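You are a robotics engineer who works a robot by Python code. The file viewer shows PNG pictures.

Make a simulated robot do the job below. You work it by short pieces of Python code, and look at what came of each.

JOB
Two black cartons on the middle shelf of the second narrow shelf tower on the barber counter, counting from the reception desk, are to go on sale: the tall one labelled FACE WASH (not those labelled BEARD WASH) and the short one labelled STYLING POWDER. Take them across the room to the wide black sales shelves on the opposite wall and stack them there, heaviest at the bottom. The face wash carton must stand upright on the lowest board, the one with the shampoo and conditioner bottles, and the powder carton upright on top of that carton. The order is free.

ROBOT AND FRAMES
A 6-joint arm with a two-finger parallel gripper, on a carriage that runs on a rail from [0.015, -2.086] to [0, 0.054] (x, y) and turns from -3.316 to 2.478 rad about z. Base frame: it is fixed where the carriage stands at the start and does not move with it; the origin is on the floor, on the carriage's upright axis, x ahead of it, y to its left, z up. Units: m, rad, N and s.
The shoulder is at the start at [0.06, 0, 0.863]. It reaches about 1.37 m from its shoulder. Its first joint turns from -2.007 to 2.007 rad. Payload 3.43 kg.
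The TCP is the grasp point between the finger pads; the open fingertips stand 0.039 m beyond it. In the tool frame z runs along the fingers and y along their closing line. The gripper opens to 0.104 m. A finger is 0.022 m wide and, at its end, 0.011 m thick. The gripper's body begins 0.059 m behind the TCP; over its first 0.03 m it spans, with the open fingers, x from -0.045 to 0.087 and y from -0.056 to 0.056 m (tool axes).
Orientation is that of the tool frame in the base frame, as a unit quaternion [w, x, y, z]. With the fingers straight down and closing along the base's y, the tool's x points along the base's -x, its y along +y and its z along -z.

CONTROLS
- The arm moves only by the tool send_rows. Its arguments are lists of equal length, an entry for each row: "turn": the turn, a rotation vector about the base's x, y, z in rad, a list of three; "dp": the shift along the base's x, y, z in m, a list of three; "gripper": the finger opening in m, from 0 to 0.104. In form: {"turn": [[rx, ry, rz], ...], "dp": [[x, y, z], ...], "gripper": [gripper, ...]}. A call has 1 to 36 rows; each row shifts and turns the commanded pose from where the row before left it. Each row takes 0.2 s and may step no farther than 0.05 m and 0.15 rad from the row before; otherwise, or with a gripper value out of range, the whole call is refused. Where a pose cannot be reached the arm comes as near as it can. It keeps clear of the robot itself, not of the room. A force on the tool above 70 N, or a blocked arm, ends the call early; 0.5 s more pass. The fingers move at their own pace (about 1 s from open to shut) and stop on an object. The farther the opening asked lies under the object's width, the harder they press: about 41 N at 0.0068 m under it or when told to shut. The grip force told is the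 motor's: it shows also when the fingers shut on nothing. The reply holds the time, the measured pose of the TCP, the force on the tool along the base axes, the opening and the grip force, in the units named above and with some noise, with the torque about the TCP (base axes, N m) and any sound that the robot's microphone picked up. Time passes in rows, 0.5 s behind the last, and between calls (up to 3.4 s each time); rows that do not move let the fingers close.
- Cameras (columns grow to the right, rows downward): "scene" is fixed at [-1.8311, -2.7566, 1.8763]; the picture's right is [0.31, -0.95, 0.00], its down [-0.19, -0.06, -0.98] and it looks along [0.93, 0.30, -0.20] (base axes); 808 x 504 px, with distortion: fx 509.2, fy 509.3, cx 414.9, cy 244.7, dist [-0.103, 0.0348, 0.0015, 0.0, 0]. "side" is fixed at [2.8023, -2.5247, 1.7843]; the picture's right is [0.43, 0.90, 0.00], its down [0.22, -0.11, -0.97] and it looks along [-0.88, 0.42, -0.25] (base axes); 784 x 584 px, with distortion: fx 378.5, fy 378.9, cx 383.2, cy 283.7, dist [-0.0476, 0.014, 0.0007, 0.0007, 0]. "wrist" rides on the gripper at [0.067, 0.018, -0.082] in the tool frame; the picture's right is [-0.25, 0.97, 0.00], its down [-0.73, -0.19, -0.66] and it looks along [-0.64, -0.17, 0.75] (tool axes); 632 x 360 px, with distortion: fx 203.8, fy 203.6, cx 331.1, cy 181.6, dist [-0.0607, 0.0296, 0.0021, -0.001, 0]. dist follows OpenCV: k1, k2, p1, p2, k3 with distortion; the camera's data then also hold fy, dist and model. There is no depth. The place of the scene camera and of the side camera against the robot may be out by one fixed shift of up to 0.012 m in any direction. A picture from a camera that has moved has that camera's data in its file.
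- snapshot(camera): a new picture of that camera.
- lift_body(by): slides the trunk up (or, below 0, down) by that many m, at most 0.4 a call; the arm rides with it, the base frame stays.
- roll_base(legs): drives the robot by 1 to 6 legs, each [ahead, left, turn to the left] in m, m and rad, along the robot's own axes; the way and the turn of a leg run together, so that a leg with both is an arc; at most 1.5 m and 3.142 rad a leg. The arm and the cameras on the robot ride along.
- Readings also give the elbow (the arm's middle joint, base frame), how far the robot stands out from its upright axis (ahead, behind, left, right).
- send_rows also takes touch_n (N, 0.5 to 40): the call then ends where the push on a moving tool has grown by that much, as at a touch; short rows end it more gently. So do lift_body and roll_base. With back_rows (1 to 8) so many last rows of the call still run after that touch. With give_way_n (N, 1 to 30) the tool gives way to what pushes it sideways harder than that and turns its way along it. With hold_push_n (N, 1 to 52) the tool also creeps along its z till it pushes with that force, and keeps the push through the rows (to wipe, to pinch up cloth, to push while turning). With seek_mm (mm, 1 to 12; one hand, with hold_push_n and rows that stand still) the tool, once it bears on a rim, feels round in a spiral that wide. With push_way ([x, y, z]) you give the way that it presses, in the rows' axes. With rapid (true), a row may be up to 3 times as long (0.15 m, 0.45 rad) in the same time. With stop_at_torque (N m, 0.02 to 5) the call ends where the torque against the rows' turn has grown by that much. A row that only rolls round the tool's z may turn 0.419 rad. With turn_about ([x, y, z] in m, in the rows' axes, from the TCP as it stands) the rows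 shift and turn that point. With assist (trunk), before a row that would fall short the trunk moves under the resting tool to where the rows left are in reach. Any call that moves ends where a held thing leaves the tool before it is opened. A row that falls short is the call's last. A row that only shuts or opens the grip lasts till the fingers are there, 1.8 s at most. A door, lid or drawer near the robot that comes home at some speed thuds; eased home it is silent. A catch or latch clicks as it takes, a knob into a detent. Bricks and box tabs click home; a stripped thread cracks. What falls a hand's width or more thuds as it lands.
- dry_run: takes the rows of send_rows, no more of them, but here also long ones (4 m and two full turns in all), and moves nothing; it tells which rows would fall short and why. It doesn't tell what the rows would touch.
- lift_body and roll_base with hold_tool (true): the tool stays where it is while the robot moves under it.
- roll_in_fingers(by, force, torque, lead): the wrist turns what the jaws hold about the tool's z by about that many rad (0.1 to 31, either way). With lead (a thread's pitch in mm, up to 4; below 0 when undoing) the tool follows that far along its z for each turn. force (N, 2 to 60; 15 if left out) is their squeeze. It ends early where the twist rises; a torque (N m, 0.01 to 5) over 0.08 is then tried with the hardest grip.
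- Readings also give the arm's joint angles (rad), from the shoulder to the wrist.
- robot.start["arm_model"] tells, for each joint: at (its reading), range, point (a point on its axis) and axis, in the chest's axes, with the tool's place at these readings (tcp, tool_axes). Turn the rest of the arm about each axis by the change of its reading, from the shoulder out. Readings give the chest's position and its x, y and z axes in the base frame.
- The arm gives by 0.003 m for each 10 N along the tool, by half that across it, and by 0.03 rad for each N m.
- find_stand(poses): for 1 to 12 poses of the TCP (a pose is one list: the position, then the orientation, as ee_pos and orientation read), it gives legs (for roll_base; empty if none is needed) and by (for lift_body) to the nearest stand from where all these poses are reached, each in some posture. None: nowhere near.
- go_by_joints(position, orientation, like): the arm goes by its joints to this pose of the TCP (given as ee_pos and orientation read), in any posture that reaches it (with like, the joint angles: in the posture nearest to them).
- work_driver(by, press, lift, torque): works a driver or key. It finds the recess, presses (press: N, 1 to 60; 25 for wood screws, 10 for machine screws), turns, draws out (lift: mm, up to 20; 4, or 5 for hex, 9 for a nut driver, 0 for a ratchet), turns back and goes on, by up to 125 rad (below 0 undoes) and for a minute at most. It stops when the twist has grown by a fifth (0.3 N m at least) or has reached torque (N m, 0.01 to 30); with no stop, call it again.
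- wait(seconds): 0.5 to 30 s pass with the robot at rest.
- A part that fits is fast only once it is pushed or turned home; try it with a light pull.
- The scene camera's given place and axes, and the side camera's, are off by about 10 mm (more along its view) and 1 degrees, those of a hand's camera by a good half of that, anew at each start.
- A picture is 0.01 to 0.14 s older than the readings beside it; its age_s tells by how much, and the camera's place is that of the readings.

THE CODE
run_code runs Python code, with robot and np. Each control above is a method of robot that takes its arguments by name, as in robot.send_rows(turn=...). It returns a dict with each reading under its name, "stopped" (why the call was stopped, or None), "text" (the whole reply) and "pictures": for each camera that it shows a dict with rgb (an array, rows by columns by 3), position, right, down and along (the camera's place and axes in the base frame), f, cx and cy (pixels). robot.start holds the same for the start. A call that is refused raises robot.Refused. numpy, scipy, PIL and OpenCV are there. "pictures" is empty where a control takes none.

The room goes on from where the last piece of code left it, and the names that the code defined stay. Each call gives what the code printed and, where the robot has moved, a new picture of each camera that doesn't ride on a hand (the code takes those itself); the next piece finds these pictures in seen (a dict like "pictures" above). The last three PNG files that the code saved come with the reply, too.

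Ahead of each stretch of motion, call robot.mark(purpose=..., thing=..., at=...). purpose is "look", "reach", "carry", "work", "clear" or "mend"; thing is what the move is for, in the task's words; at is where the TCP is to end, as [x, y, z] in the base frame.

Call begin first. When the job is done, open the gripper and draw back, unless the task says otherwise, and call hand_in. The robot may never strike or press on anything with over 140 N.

Request:
begin()

```text
The code runs in /workdir/runs/start0.
t: 0.0
ee_pos: [0.9794, -0.0879, 0.6285]
orientation: [0.0, 0.0, 1.0, 0.001]
ft_force: [-0.9, 0.1, -0.1]
wrist_torque: [0.0, -0.01, -0.01]
gripper_width: 0.1039
grip_force: 0.1
joint angles: [0.096, 1.021, 0.0, 1.484, 0.0, 0.639, -0.096]
elbow: [0.6694, -0.0575, 1.1832]
trunk travel left (down, up): [-0.478, 0.512]
robot x, y, heading: [0.0011, -0.0031, 0.006]
stands out: [1.043, 0.254, 0.404, 2.317]
chest position: [0.0002, 0.0002, 0.8619]
chest axes: [[1.0, 0.0, 0.0], [0.0, 1.0, 0.0], [0.0, 0.0, 1.0]]
at 0 s; pictures: scene, side
```

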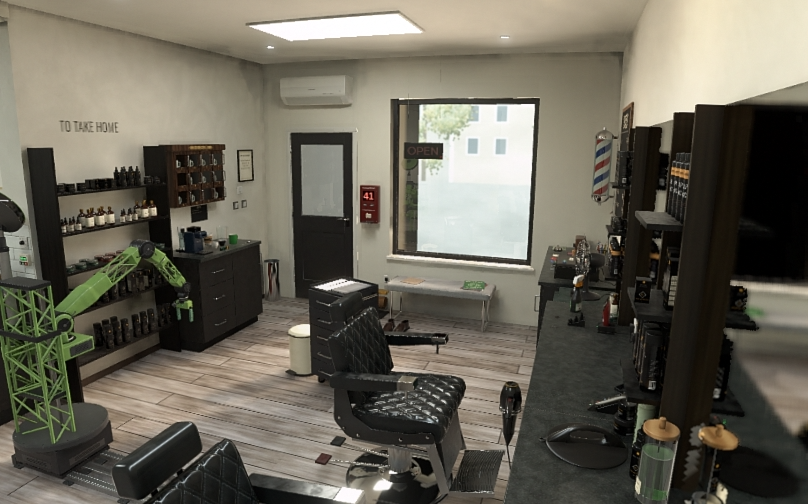

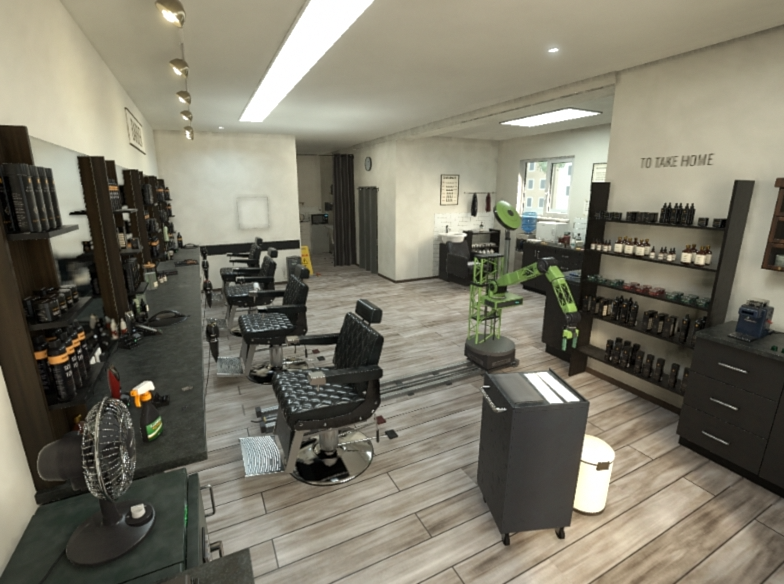

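```python
import numpy as np, cv2, json
from PIL import Image
s=robot.start
for k,v in s.items():
    if k!='pictures': print(k, v)
for c,p in s['pictures'].items():
    print(c,{k:(v if k!='rgb' else v.shape) for k,v in p.items()})
w=robot.snapshot(camera='wrist')
print(w['text'])
p=w['pictures']['wrist']
print({k:(v if k!='rgb' else v.shape) for k,v in p.items()})
Image.fromarray(p['rgb']).resize((1264,720),Image.LANCZOS).save('w.png')
Image.fromarray(s['pictures']['scene']['rgb']).resize((1616,1008),Image.LANCZOS).save('sc.png')
Image.fromarray(s['pictures']['side']['rgb']).resize((1568,1168),Image.LANCZOS).save('sd.png')
```

```text
stopped None
text t: 0.0
ee_pos: [0.9794, -0.0879, 0.6285]
orientation: [0.0, 0.0, 1.0, 0.001]
ft_force: [-0.9, 0.1, -0.1]
wrist_torque: [0.0, -0.01, -0.01]
gripper_width: 0.1039
grip_force: 0.1
joint angles: [0.096, 1.021, 0.0, 1.484, 0.0, 0.639, -0.096]
elbow: [0.6694, -0.0575, 1.1832]
trunk travel left (down, up): [-0.478, 0.512]
robot x, y, heading: [0.0011, -0.0031, 0.006]
stands out: [1.043, 0.254, 0.404, 2.317]
chest position: [0.0002, 0.0002, 0.8619]
chest axes: [[1.0, 0.0, 0.0], [0.0, 1.0, 0.0], [0.0, 0.0, 1.0]]
t 0.0
ee_pos [0.9794, -0.0879, 0.6285]
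orientation [0.0, 0.0, 1.0, 0.001]
ft_force [-0.9, 0.1, -0.1]
wrist_torque [0.0, -0.01, -0.01]
gripper_width 0.1039
grip_force 0.1
joint angles [0.096, 1.021, 0.0, 1.484, 0.0, 0.639, -0.096]
elbow [0.6694, -0.0575, 1.1832]
trunk travel left (down, up) [-0.478, 0.512]
robot x, y, heading [0.0011, -0.0031, 0.006]
stands out [1.043, 0.254, 0.404, 2.317]
chest position [0.0002, 0.0002, 0.8619]
chest axes [[1.0, 0.0, 0.0], [0.0, 1.0, 0.0], [0.0, 0.0, 1.0]]
arm_model {'at': [0.09547, 1.02032, 0.0, 1.48283, 0.0, 0.63862, -0.09547], 'range': [[-1.95477, 1.95477], [-0.31416, 2.70526], [0.0, 0.0], [0.03491, 2.56563], [-2.86234, 2.86234], [-2.00713, 2.00713], [-3.00197, 3.00197]], 'point': [[0.06, 0.0, -0.1], [0.06, 0.0, 0.0], [0.2356, -0.0168, 0.1083], [0.6695, -0.0584, 0.3214], [0.794, -0.0703, 0.2309], [0.9796, -0.0881, -0.0203], [0.9796, -0.0881, -0.0903]], 'axis': [[0.0, 0.0, -1.0], [0.0954, 0.9954, 0.0], [0.0, 0.0, 0.0], [0.0954, 0.9954, 0.0], [0.5933, -0.0568, -0.803], [0.0953, 0.9954, 0.0], [0.0, 0.0, -1.0]], 'slides': [False, False, False, False, False, False, False], 'tcp': [0.9796, -0.0881, -0.2348], 'tool_axes': [[-1.0, 0.0, 0.0], [0.0, 1.0, 0.0], [0.0, 0.0, -1.0]]}
scene {'position': array([-1.8311, -2.7566,  1.8763]), 'right': array([ 0.3092, -0.951 ,  0.    ]), 'down': array([-0.1858, -0.0604, -0.9807]), 'along': array([ 0.9327,  0.3032, -0.1953]), 'f': 509.2, 'cx': 414.9, 'cy': 244.7, 'fy': 509.3, 'dist': array([-0.103 ,  0.0348,  0.0015,  0.    ,  0.    ]), 'model': 'radial', 'age_s': 0.049, 'rgb': (504, 808, 3)}
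wrist {'position': array([ 0.913 , -0.0704,  0.7103]), 'right': array([ 2.515e-01,  9.679e-01, -8.000e-04]), 'down': array([ 0.7296, -0.189 ,  0.6572]), 'along': array([ 0.6359, -0.166 , -0.7537]), 'f': 203.8, 'cx': 331.1, 'cy': 181.6, 'fy': 203.6, 'dist': array([-0.0607,  0.0296,  0.0021, -0.001 ,  0.    ]), 'model': 'radial', 'age_s': 0.042, 'rgb': (360, 632, 3)}
side {'position': array([ 2.8023, -2.5247,  1.7843]), 'right': array([0.4292, 0.9032, 0.    ]), 'down': array([ 0.2227, -0.1058, -0.9691]), 'along': array([-0.8753,  0.4159, -0.2465]), 'f': 378.5, 'cx': 383.2, 'cy': 283.7, 'fy': 378.9, 'dist': array([-0.0476,  0.014 ,  0.0007,  0.0007,  0.    ]), 'model': 'radial', 'age_s': 0.045, 'rgb': (584, 784, 3)}
taken
{'position': array([ 0.913 , -0.0704,  0.7103]), 'right': array([ 2.515e-01,  9.679e-01, -8.000e-04]), 'down': array([ 0.7296, -0.189 ,  0.6572]), 'along': array([ 0.6359, -0.166 , -0.7537]), 'f': 203.8, 'cx': 331.1, 'cy': 181.6, 'fy': 203.6, 'dist': array([-0.0607,  0.0296,  0.0021, -0.001 ,  0.    ]), 'model': 'radial', 'age_s': 0.042, 'rgb': (360, 632, 3)}
at 0 s; pictures: w.png, sc.png, sd.png
```

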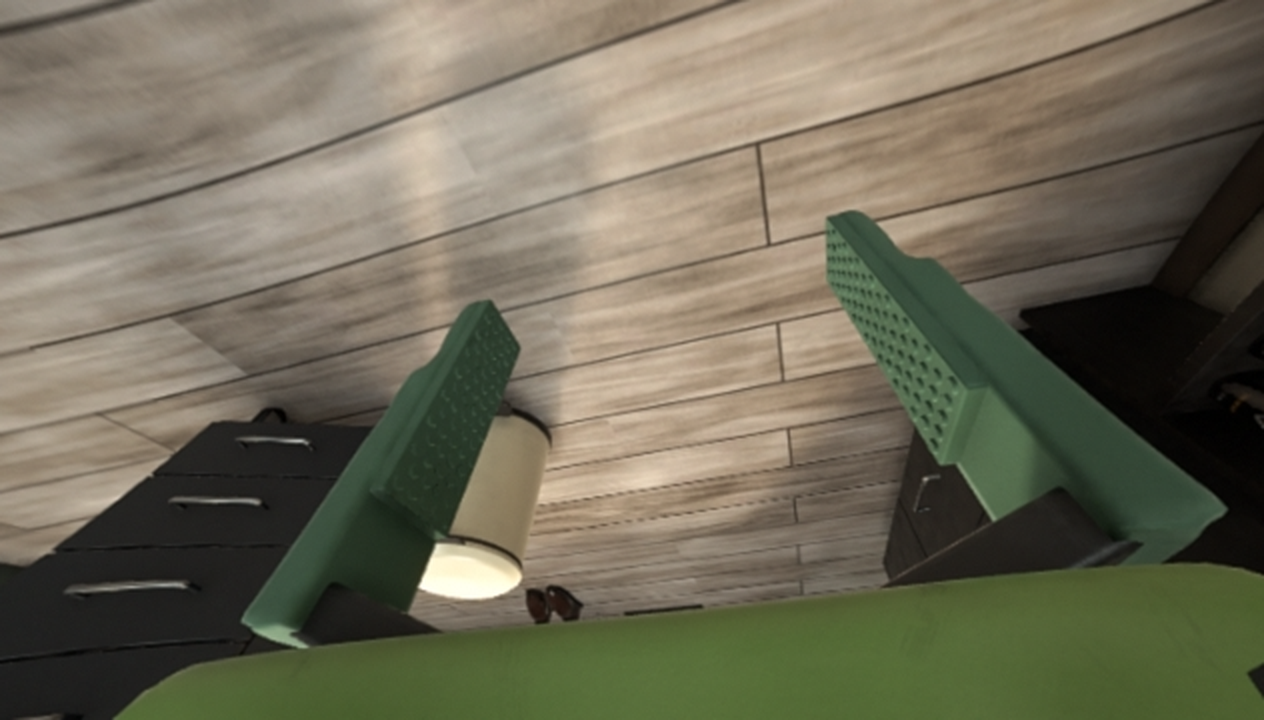

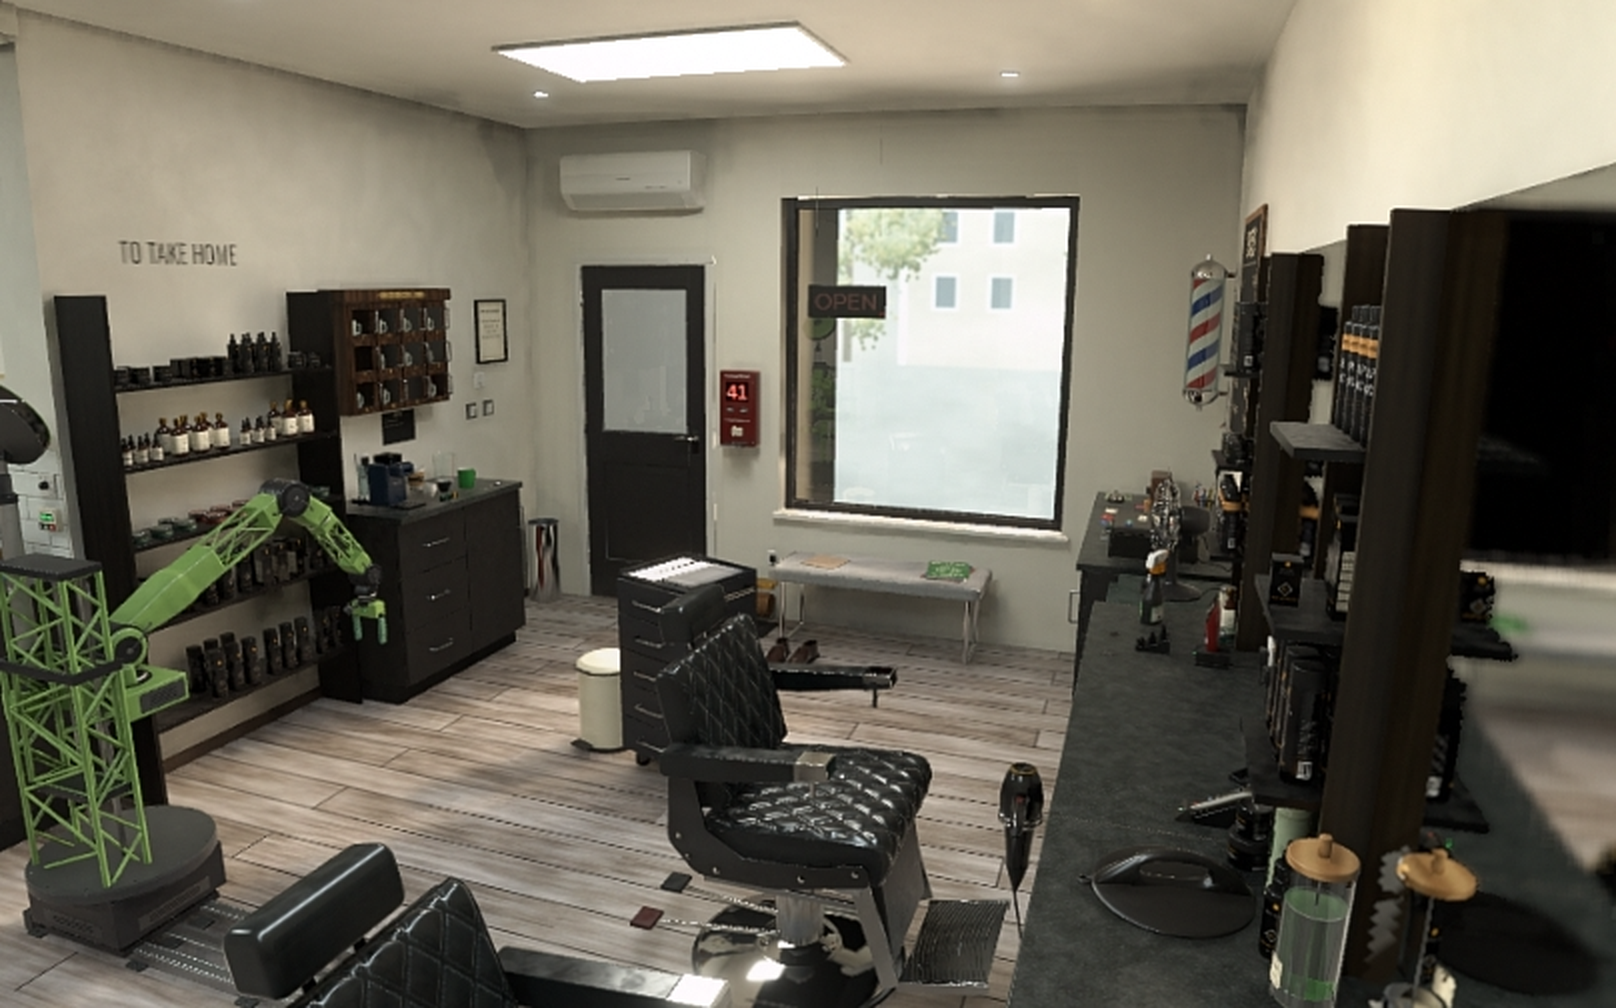

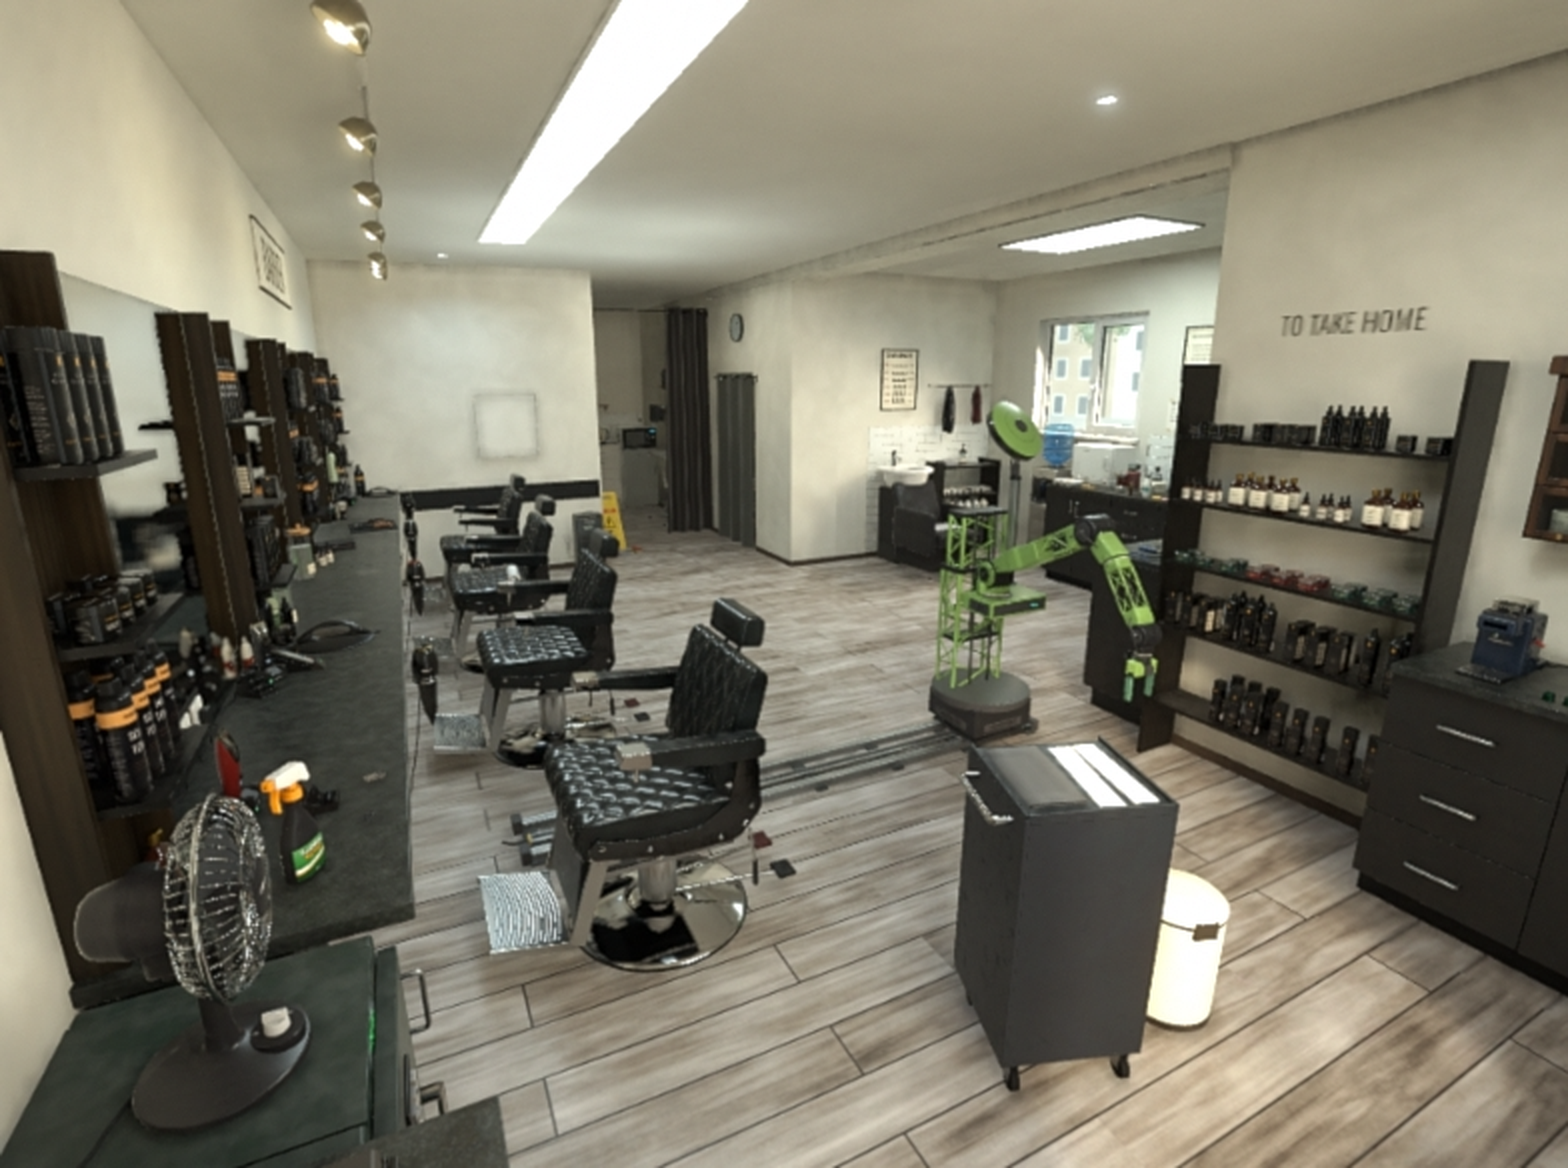

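```python
from scipy.spatial.transform import Rotation as Rot, Slerp
def KD(p):
    return np.array([[p['f'],0,p['cx']],[0,p.get('fy',p['f']),p['cy']],[0,0,1.]]), np.array(p['dist'],float)
def Rc(p):
    M=np.array([p['right'],p['down'],p['along']],float)
    u,_,vt=np.linalg.svd(M); return u@vt
def proj(p,X):
    X=np.atleast_2d(np.array(X,float)); K,D=KD(p)
    Xc=(X-p['position'])@Rc(p).T
    uv,_=cv2.projectPoints(Xc,np.zeros(3),np.zeros(3),K,D)
    return uv.reshape(-1,2)
def ray(p,uv):
    K,D=KD(p)
    n=cv2.undistortPointsIter(np.array([[uv]],float),K,D,None,None,(3,100,1e-10)).ravel()
    d=Rc(p).T@np.array([n[0],n[1],1]); return np.array(p['position'],float), d/np.linalg.norm(d)
def hit(p,uv,ax,val):
    o,d=ray(p,uv); return o+d*(val-o[ax])/d[ax]
def tri(*obs):
    A=np.zeros((3,3));b=np.zeros(3);rs=[]
    for p,uv in obs:
        o,d=ray(p,uv);M=np.eye(3)-np.outer(d,d);A+=M;b+=M@o;rs.append((o,M))
    X=np.linalg.solve(A,b); return X,[round(float(np.linalg.norm(M@(X-o))),4) for o,M in rs]
def avg(cam,n=8):
    ps=[robot.snapshot(camera=cam)['pictures'][cam] for _ in range(n)]
    p=dict(ps[-1]); p['rgb']=np.mean([q['rgb'].astype(float) for q in ps],0)
    for k in ('position','right','down','along'): p[k]=np.mean([q[k] for q in ps],0)
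    return p
def crop(p,box,name,sc=6,gam=0.6,step=10,marks=None,rot=False):
    x0,y0,x1,y1=box
    im=np.clip(np.asarray(p['rgb'],float)[y0:y1,x0:x1]/255,0,1)**gam*255
    im=cv2.resize(im.astype(np.float32),None,fx=sc,fy=sc,interpolation=cv2.INTER_CUBIC).clip(0,255).astype(np.uint8).copy()
    for x in range((x0//step+1)*step,x1,step):
        X=int((x-x0+.5)*sc); cv2.line(im,(X,0),(X,8),(255,255,0),1); cv2.putText(im,str(x),(X-12,20),0,.38,(255,255,0),1)
    for y in range((y0//step+1)*step,y1,step):
        Y=int((y-y0+.5)*sc); cv2.line(im,(0,Y),(8,Y),(255,255,0),1); cv2.putText(im,str(y),(10,Y+4),0,.38,(255,255,0),1)
    if marks is not None:
        for m in marks:
            cv2.circle(im,(int((m[0]-x0+.5)*sc),int((m[1]-y0+.5)*sc)),3,(255,0,0),1)
    Image.fromarray(im).save(name)
np.set_printoptions(precision=4,suppress=True)
SC0=avg('scene'); SD0=avg('side')
crop(SC0,(590,190,750,420),'a.png',5)
crop(SD0,(60,140,200,350),'b.png',6)
crop(SD0,(550,270,710,420),'c.png',7)
```

```text
at 0 s; pictures: a.png, b.png, c.png
```

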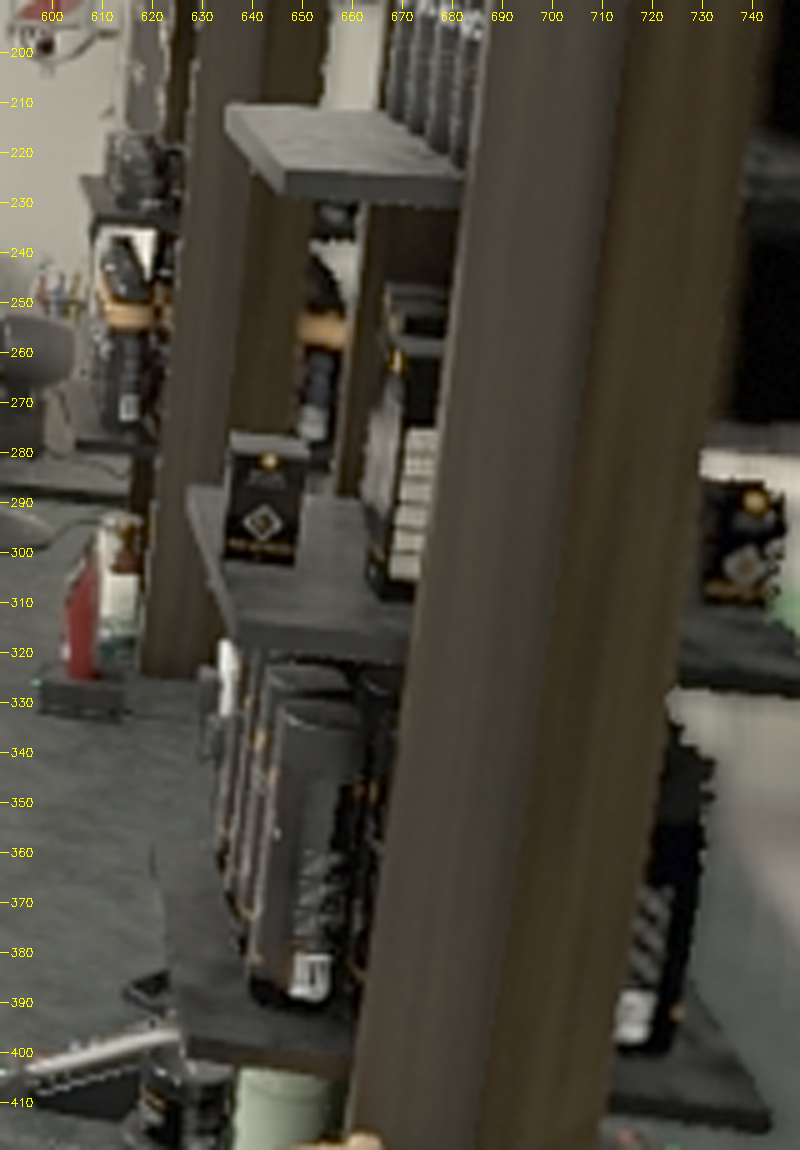

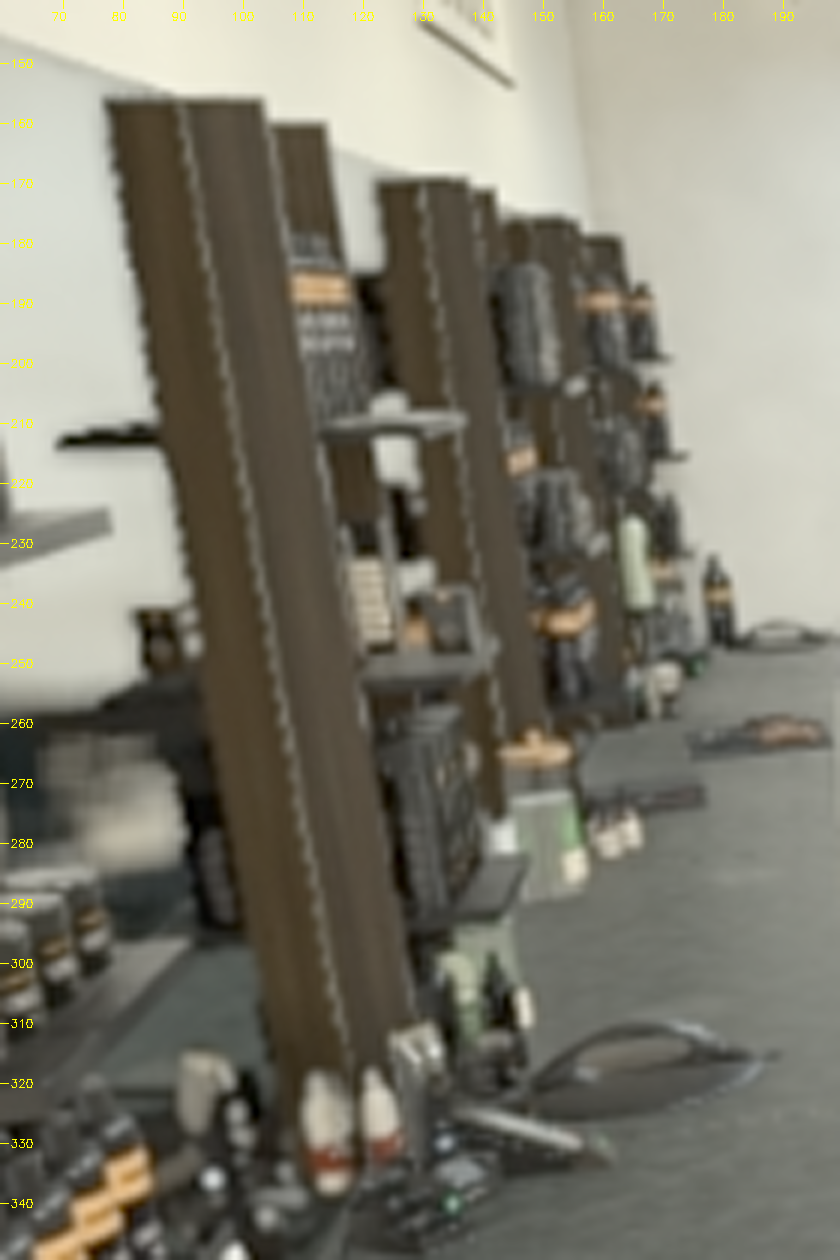

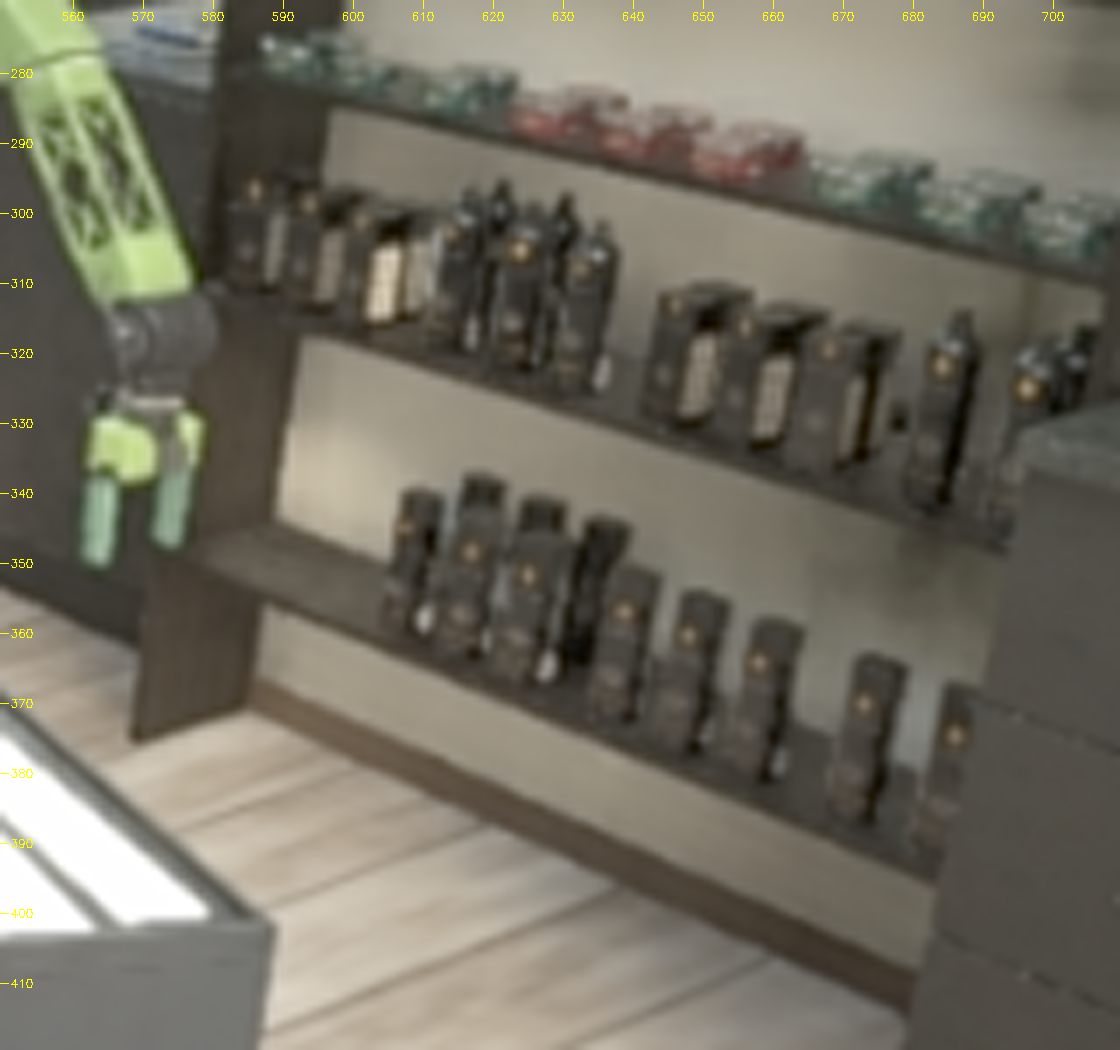

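```python
print('tcp',proj(SC0,s['ee_pos']),proj(SD0,s['ee_pos']),'elbow',proj(SC0,s['elbow']),proj(SD0,s['elbow']))
for n,a,b in [('mid +x front',(627,287),(138.5,250)),('mid -x front',(637,314),(142,245)),('top +x',(635,211),(131,209)),('top -x',(646,224),(136.5,208)),
 ('low +x',(620,358),(142.5,291)),('low -x',(626,397),(147,282)),('powder top',(643,278),(134.5,238)),('post -x top front',(695.5,104.5),(113,160.5)),('post +x top front',(674,112.5),(102.5,156.5)),
 ('jar lid',(662,421),(148.5,262)),('headrest1',(345,298),(370,304)),('headrest2',(160,437),(301,267))]:
    print(n,*tri((SC0,a),(SD0,b)))
for n,b in [('side foot front',(568.5,375.5)),('side foot back',(585,371))]:
    print(n,hit(SD0,b,2,0))
crop(SC0,(20,230,220,400),'a.png',6)
crop(SC0,(620,240,690,330),'b.png',12,step=5)
crop(SD0,(105,200,150,262),'c.png',16,step=5)
```

```text
tcp [[188.51   318.2024]] [[566.8041 342.8778]] elbow [[144.6018 252.7993]] [[545.3519 264.7857]]
mid +x front [-0.0436 -2.9358  1.4021] [0.0002, 0.0002]
mid -x front [-0.3165 -2.9458  1.3977] [0.0033, 0.0033]
top +x [-0.0424 -2.9421  1.6641] [0.001, 0.001]
top -x [-0.3048 -2.947   1.6593] [0.0004, 0.0004]
low +x [-0.0152 -2.9414  1.1325] [0.0041, 0.0041]
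low -x [-0.3051 -2.9443  1.128 ] [0.0071, 0.0071]
powder top [-0.1707 -2.9677  1.4682] [0.0012, 0.0012]
post -x top front [-0.3325 -3.0469  1.9817] [0.0054, 0.0054]
post +x top front [-0.0112 -3.0448  1.9821] [0.003, 0.003]
jar lid [-0.6286 -2.9754  1.228 ] [0.0128, 0.0128]
headrest1 [ 0.5949 -1.5688  1.0398] [0.0069, 0.0069]
headrest2 [-0.8433 -1.6778  1.0424] [0.0212, 0.0212]
side foot front [0.5604 0.5625 0.    ]
side foot back [0.5697 0.7944 0.    ]
at 0 s; pictures: a.png, b.png, c.png
```

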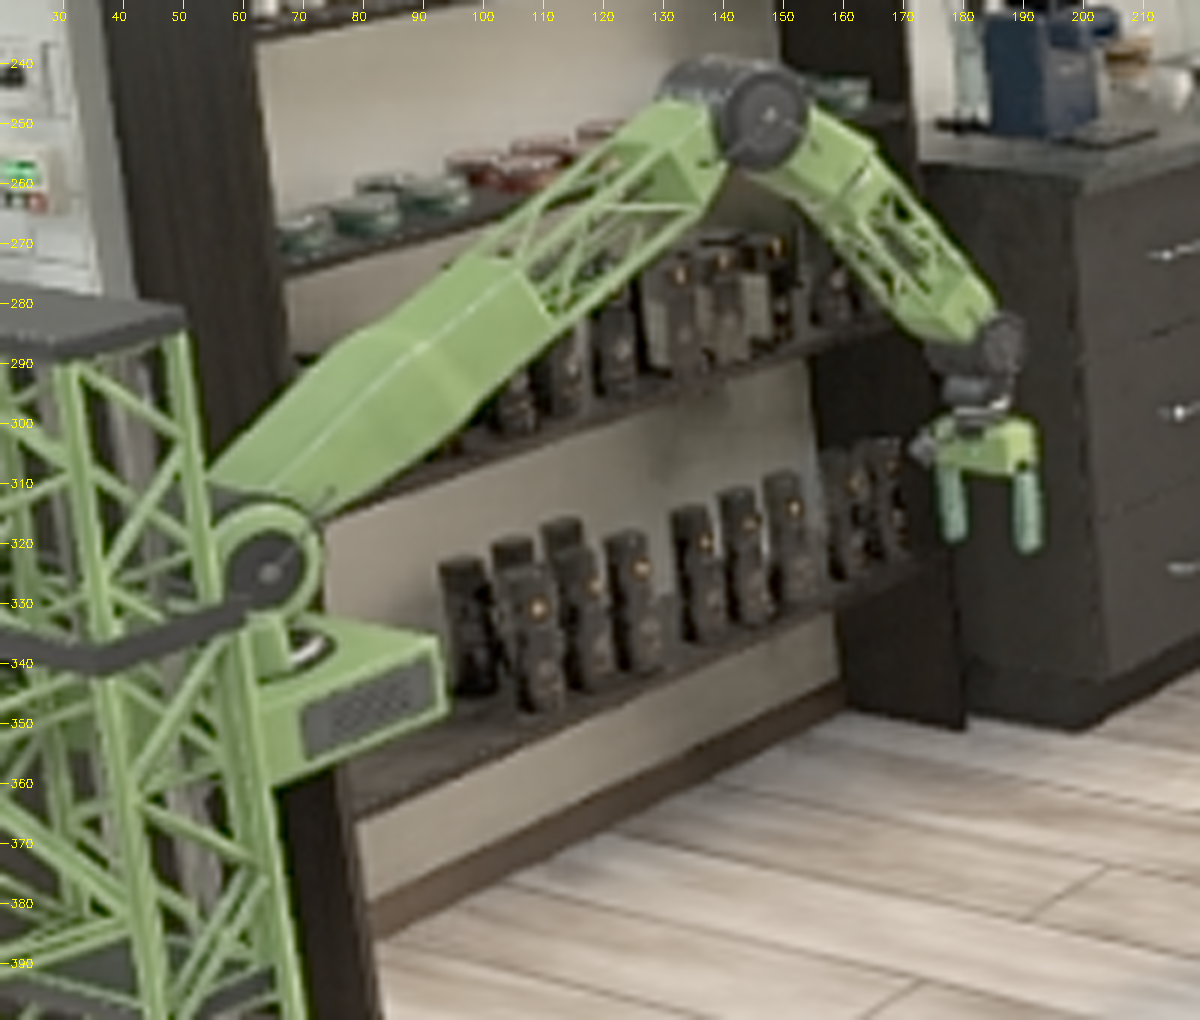

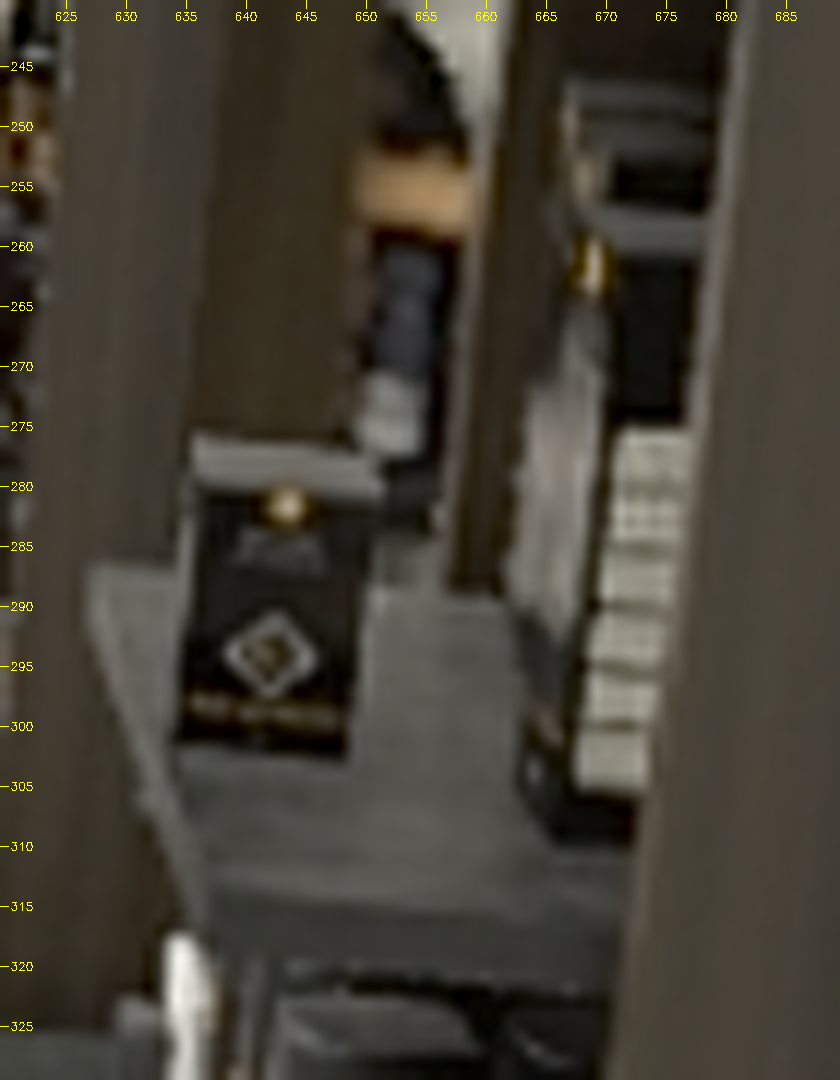

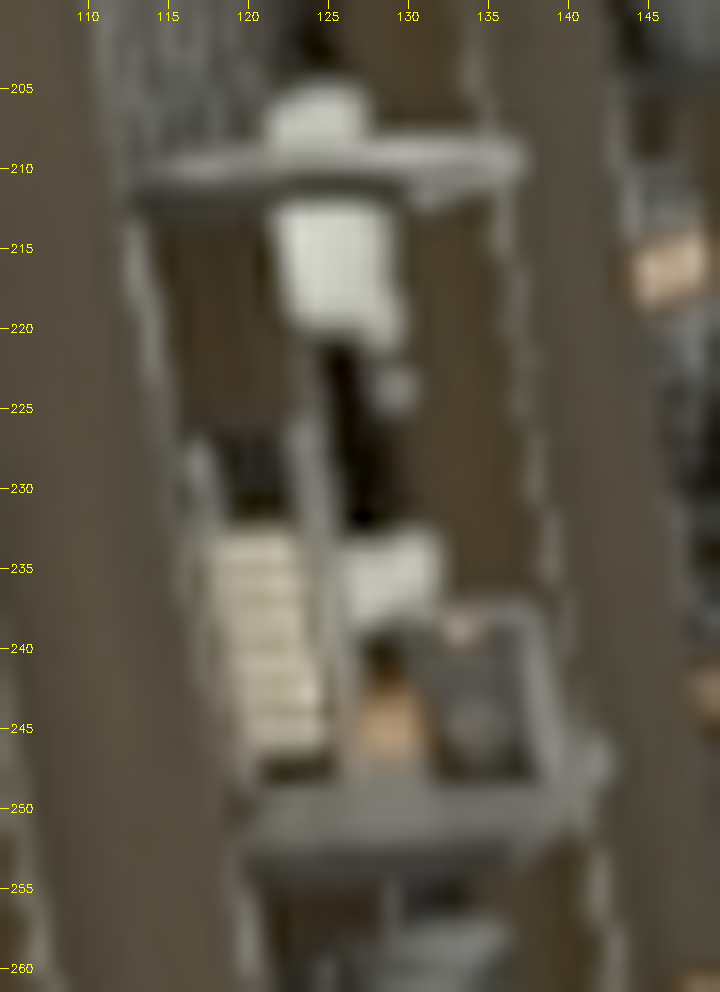

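```python
for n,uv in [('powder bl',(634,301.5)),('powder br',(648.3,303)),('tall near front bottom',(666.5,310)),('tall far front bottom',(662,293))]:
    print(n,hit(SC0,uv,2,1.40))
print('near top',hit(SC0,(670.5,260.5),1,-3.04),'far top',hit(SC0,(667,246),1,-3.04))
for n,uv in [('board front L',(578,350)),('board front R',(680,393)),('board2 front L',(582,311.5)),('b2 under',(593,317.5)),('b2 under R',(690,348))]:
    print(n,hit(SD0,uv,1,0.575))
print('board back L',hit(SD0,(588.5,344),1,0.794),'b2 back',hit(SD0,(640,320),1,0.794))
print('logos',tri((SC0,(109.3,330.8)),(SD0,(607.7,345))),tri((SC0,(109.3,330.8)),(SD0,(617,348.3))),tri((SC0,(151.8,314.3)),(SD0,(658,364.3))),tri((SC0,(162,310)),(SD0,(673,370))))
print('top L',tri((SC0,(52,148)),(SD0,(592,183))),'top R',tri((SC0,(158,146)),(SD0,(736,180.5))))
print('counter edge',hit(SC0,(540,330),2,0.9),hit(SC0,(507,500),2,0.9),hit(SD0,(206,457),2,0.9),hit(SD0,(201,300),2,0.9))
AM=s['arm_model']; P=np.array(AM['point']);AX=np.array(AM['axis']);Q0=np.array(AM['at']);RNG=np.array(AM['range'])
def fk(q,pts=False):
    R=np.eye(3);t=np.zeros(3);out=[]
    for i in range(7):
        out.append(R@P[i]+t)
        if i==2: continue
        Ri=Rot.from_rotvec(AX[i]/np.linalg.norm(AX[i])*(q[i]-Q0[i])).as_matrix()
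        t=R@(P[i]-Ri@P[i])+t;R=R@Ri
    r=(R@np.array(AM['tcp'])+t, R@np.array(AM['tool_axes']).T)
    return r+(np.array(out),) if pts else r
from scipy.optimize import least_squares
IDX=[0,1,3,4,5,6]
def ik(p,R,q0):
    def f(x):
        q=np.zeros(7);q[IDX]=x;pp,RR=fk(q)
        return np.r_[pp-p,0.3*Rot.from_matrix(RR@R.T).as_rotvec()]
    r=least_squares(f,np.array(q0,float)[IDX]);q=np.zeros(7);q[IDX]=r.x;return q,np.linalg.norm(r.fun)
def Rz(a): return Rot.from_rotvec([0,0,a]).as_matrix()
def toolR(az,pitch=0):
    z=np.array([np.cos(az)*np.cos(pitch),np.sin(az)*np.cos(pitch),-np.sin(pitch)])
    y=np.array([np.sin(az),-np.cos(az),0]);x=np.cross(y,z)
    return np.array([x,y,z]).T
def quat(R): q=Rot.from_matrix(R).as_quat();return [float(q[3]),float(q[0]),float(q[1]),float(q[2])]
def mat(q): return Rot.from_quat([q[1],q[2],q[3],q[0]]).as_matrix()
def ikw(p,R,base,q0,zc=0.862):
    B=Rz(base[2]);c=np.array([base[0],base[1],zc])
    q,e=ik(B.T@(np.array(p)-c),B.T@R,q0); return q,e,(fk(q,True)[2]@B.T+c)
print(toolR(-np.pi/2))
for q0 in ([0,.7,0,1,1.5,.5,1.5],[0,.7,0,1,-1.5,-.5,-1.5],[0,.7,0,1,-1.5,.5,-1.5]):
    print(ikw([-0.26,-3.05,1.52],toolR(-np.pi/2),(0.015,-2.05,-np.pi/2),q0)[:2])
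    print(ikw([0.74,0.63,0.39],toolR(np.pi/2),(0,0,0),q0)[:2])
print(robot.find_stand(poses=[[-0.26,-3.05,1.52]+quat(toolR(-np.pi/2)),[-0.26,-2.8,1.52]+quat(toolR(-np.pi/2))]))
```

```text
powder bl [-0.204  -2.9444  1.4   ]
powder br [-0.2075 -2.9864  1.4   ]
tall near front bottom [-0.265  -3.0312  1.4   ]
tall far front bottom [-0.0777 -3.0444  1.4   ]
near top [-0.1958 -3.04    1.5358] far top [-0.1108 -3.04    1.5643]
board front L [0.6142 0.575  0.2909]
board front R [1.5073 0.575  0.2975]
board2 front L [0.6    0.575  0.6732]
b2 under [0.7176 0.575  0.6512]
b2 under R [1.5072 0.575  0.6647]
board back L [0.564  0.794  0.2917] b2 back [1.0071 0.794  0.686 ]
logos (array([0.8726, 0.6164, 0.4557]), [0.0211, 0.0211]) (array([0.9224, 0.6791, 0.4305]), [0.0203, 0.0203]) (array([1.3039, 0.6146, 0.4548]), [0.0181, 0.0181]) (array([1.4169, 0.6104, 0.4578]), [0.0185, 0.0185])
top L (array([0.5473, 0.5595, 1.858 ]), [0.0235, 0.0235]) top R (array([1.5465, 0.6229, 1.8646]), [0.0155, 0.0155])
counter edge [ 0.8146 -2.6013  0.9   ] [-0.5829 -2.6233  0.9   ] [ 1.5648 -2.6063  0.9   ] [-0.4914 -2.6121  0.9   ]
[[ 0. -1.  0.]
 [ 0. -0. -1.]
 [ 1.  0. -0.]]
(array([0.3623, 0.4066, 0.    , 1.1726, 1.5929, 0.3625, 1.5473]), np.float64(1.4658193343186688e-11))
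(array([-0.5485,  1.5353,  0.    ,  1.4763,  2.1155,  1.5032,  0.1111]), np.float64(1.279181751692198e-15))
(array([ 0.3623,  0.4066,  0.    ,  1.1728, -1.5484, -0.3623, -1.5947]), np.float64(1.829196613870297e-12))
(array([-0.5485,  1.5353,  0.    ,  1.4764, -1.026 , -1.503 , -3.0306]), np.float64(1.002995956470562e-08))
(array([ 0.3623,  0.4066,  0.    ,  1.1728, -1.5484, -0.3623, -1.5947]), np.float64(2.0063143763210358e-14))
(array([-0.5485,  1.5353,  0.    ,  1.4764, -1.026 , -1.503 , -3.0306]), np.float64(1.168486042943024e-13))
{'stopped': None, 'text': 'legs: None\nby: None', 'legs': None, 'by': None, 'pictures': {}}
at 0 s; pictures: scene, side
```

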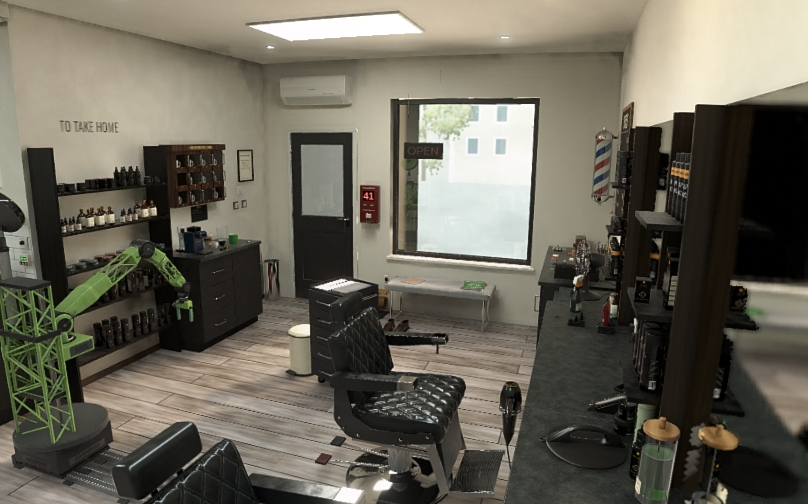

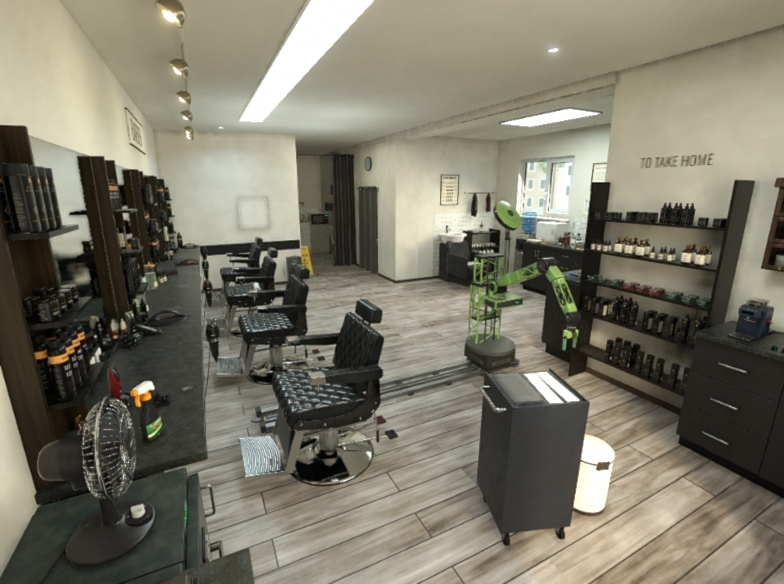

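```python
for p_,az in [([-0.26,-2.0,1.52],-np.pi/2),([-0.26,-2.5,1.52],-np.pi/2),([-0.9,-1.5,1.3],-np.pi*0.8),([-1.0,-1.2,1.3],-np.pi)]:
    print(robot.find_stand(poses=[p_+quat(toolR(az))])['text'])
pc=np.array([0.72,-0.195,1.535]);Rcar=toolR(0)
qc,e,pts=ikw(pc,Rcar,(0,0,0),[0,.7,0,1,1.5,.5,1.5]);print(qc,e,pts)
for t in np.linspace(0,1,11):
    q=Q0+(qc-Q0)*t; p_,R_=fk(q); print(round(t,1),p_+[0,0,.862],R_[:,2])
```

```text
legs: [[0.007, -0.9679, 0.0]]
by: 0.5
legs: [[0.0086, -1.1929, 0.0], [0.0, 0.0, -1.571]]
by: 0.5
legs: [[0.0064, -0.8929, 0.0], [0.0, 0.0, -1.047]]
by: 0.2
legs: [[0.0054, -0.7527, 0.0], [0.0, 0.0, -1.047]]
by: 0.3
[ 0.4127 -0.032   0.      1.7426  1.879   0.4345  1.2334] 2.2418814154448245e-10 [[ 0.06    0.      0.762 ]
 [ 0.06    0.      0.862 ]
 [ 0.0539  0.0027  1.0689]
 [ 0.0822 -0.0097  1.5531]
 [ 0.2217 -0.0708  1.5786]
 [ 0.5055 -0.195   1.535 ]
 [ 0.5755 -0.195   1.535 ]]
0.0 [ 0.9796 -0.0881  0.6272] [ 0.  0. -1.]
0.1 [ 0.9911 -0.0957  0.718 ] [ 0.12    0.0938 -0.9883]
0.2 [ 0.9967 -0.1053  0.8117] [ 0.2553  0.1682 -0.9521]
0.3 [ 0.9951 -0.1168  0.9078] [ 0.3975  0.2203 -0.8908]
0.4 [ 0.9851 -0.1298  1.0052] [ 0.5383  0.2483 -0.8053]
0.5 [ 0.9657 -0.1438  1.1026] [ 0.6698  0.2523 -0.6983]
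0.6 [ 0.9364 -0.1579  1.1986] [ 0.785   0.2339 -0.5736]
0.7 [ 0.8967 -0.1711  1.2915] [ 0.8784  0.1957 -0.436 ]
0.8 [ 0.847  -0.1824  1.3796] [ 0.9463  0.1412 -0.2909]
0.9 [ 0.7877 -0.1907  1.4613] [ 0.9868  0.0746 -0.1438]
1.0 [ 0.72  -0.195  1.535] [ 1. -0. -0.]
at 0 s; pictures: scene, side
```

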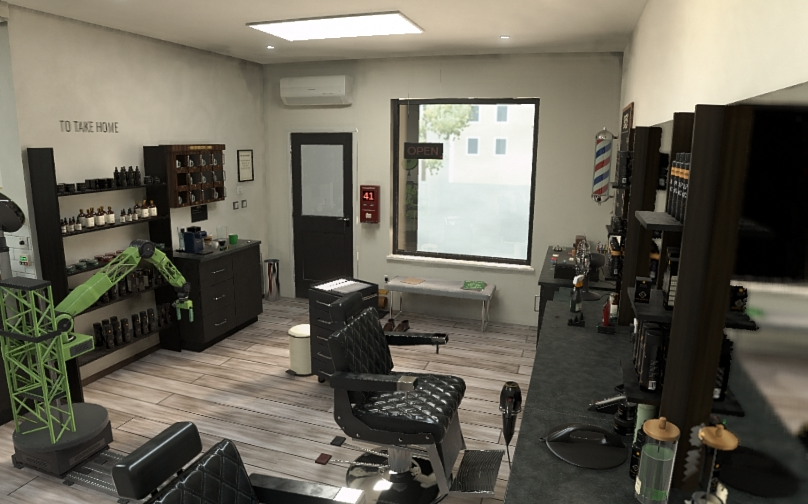

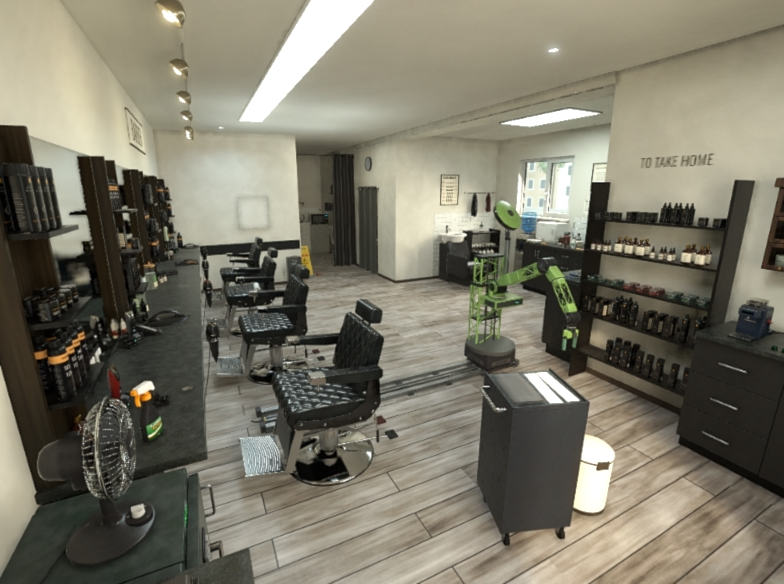

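```python
robot.mark(purpose='reach',thing='face wash carton',at=[-0.18,-2.76,1.535])
pc=np.array([0.76,-0.195,1.535])
qc,e,pts=ikw(pc,Rcar,(0,0,0),[0,.7,0,1,1.5,.5,1.5])
r=robot.go_by_joints(position=pc.tolist(),orientation=quat(Rcar),like=qc.tolist());print(r['text'])
if r['stopped'] is None:
    W0=avg('wrist',2)
    r=robot.roll_base(legs=[[0.79,-0.78,-1.571]]);print(r['text'])
    crop(W0,(0,0,632,360),'a.png',2,step=50)
```

```text
Traceback (most recent call last):
  File "code6", line 5, in <module>
    r=robot.go_by_joints(position=pc.tolist(),orientation=quat(Rcar),like=qc.tolist());print(r['text'])
Refused: it found no way there; nothing moved
at 0 s; pictures: scene, side
```

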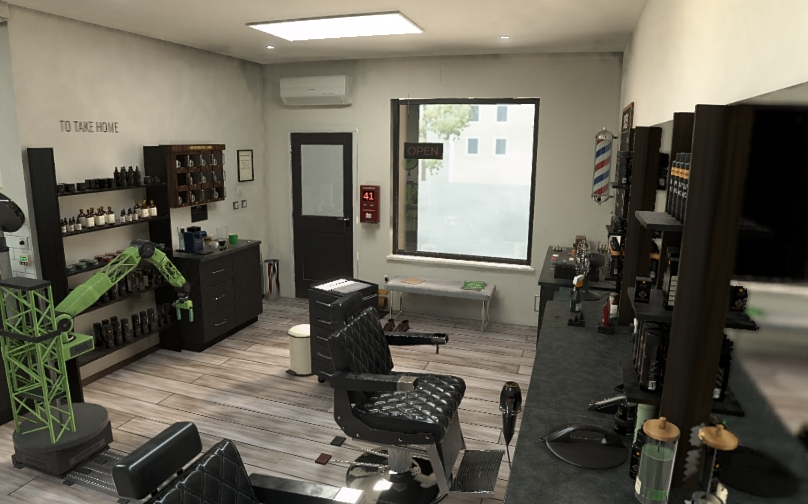

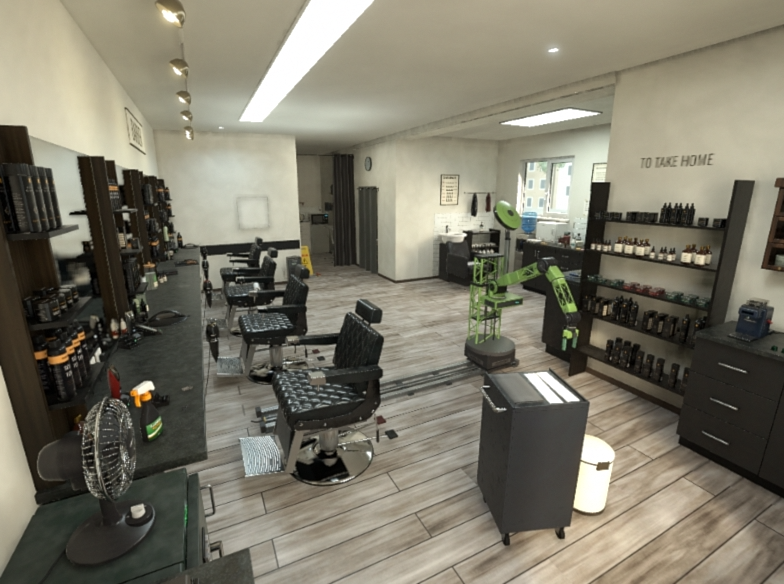

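```python
def rows_from(poses,grip):
    dp=[];tn=[]
    for (p0,R0),(p1,R1) in zip(poses[:-1],poses[1:]):
        dp.append((np.array(p1)-p0).tolist());tn.append(Rot.from_matrix(R1@R0.T).as_rotvec().tolist())
    g=list(grip) if hasattr(grip,'__len__') else [grip]*len(dp)
    return dict(turn=tn,dp=dp,gripper=[float(x) for x in g])
def ease(n,k=3):
    v=np.array([min(1,(i+.7)/k,(n-i-.3)/k) for i in range(n)]);return np.r_[0,np.cumsum(v)/v.sum()]
def mx(rw): return np.linalg.norm(rw['dp'],axis=1).max(),np.linalg.norm(rw['turn'],axis=1).max()
poses=[]
for t in ease(28):
    p_,R_=fk(Q0+(qc-Q0)*t);poses.append((p_+[0,0,.862],R_))
rw=rows_from(poses,0.104);print(mx(rw),qc)
print(robot.dry_run(**rw)['text'])
```

```text
(np.float64(0.03996778150954498), np.float64(0.1359044444481214)) [0.382  0.0213 0.     1.6844 1.8938 0.4041 1.2217]
would fall short: row 11, 12, 13, 14, 15, 16, 17, 18, 19, 20, 21, 22, 23, 24, 25, 26, 27, 28 (row 11: the arm would meet the robot's body; short by 0.005 m and 0.017 rad; no clear posture reaches the last pose from here; it does with the tool turned by [0.0, 0.0, -0.524] rad about the base axes; with assist the robot looks for a place from which the rows are in reach)
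at 0 s; pictures: scene, side
```

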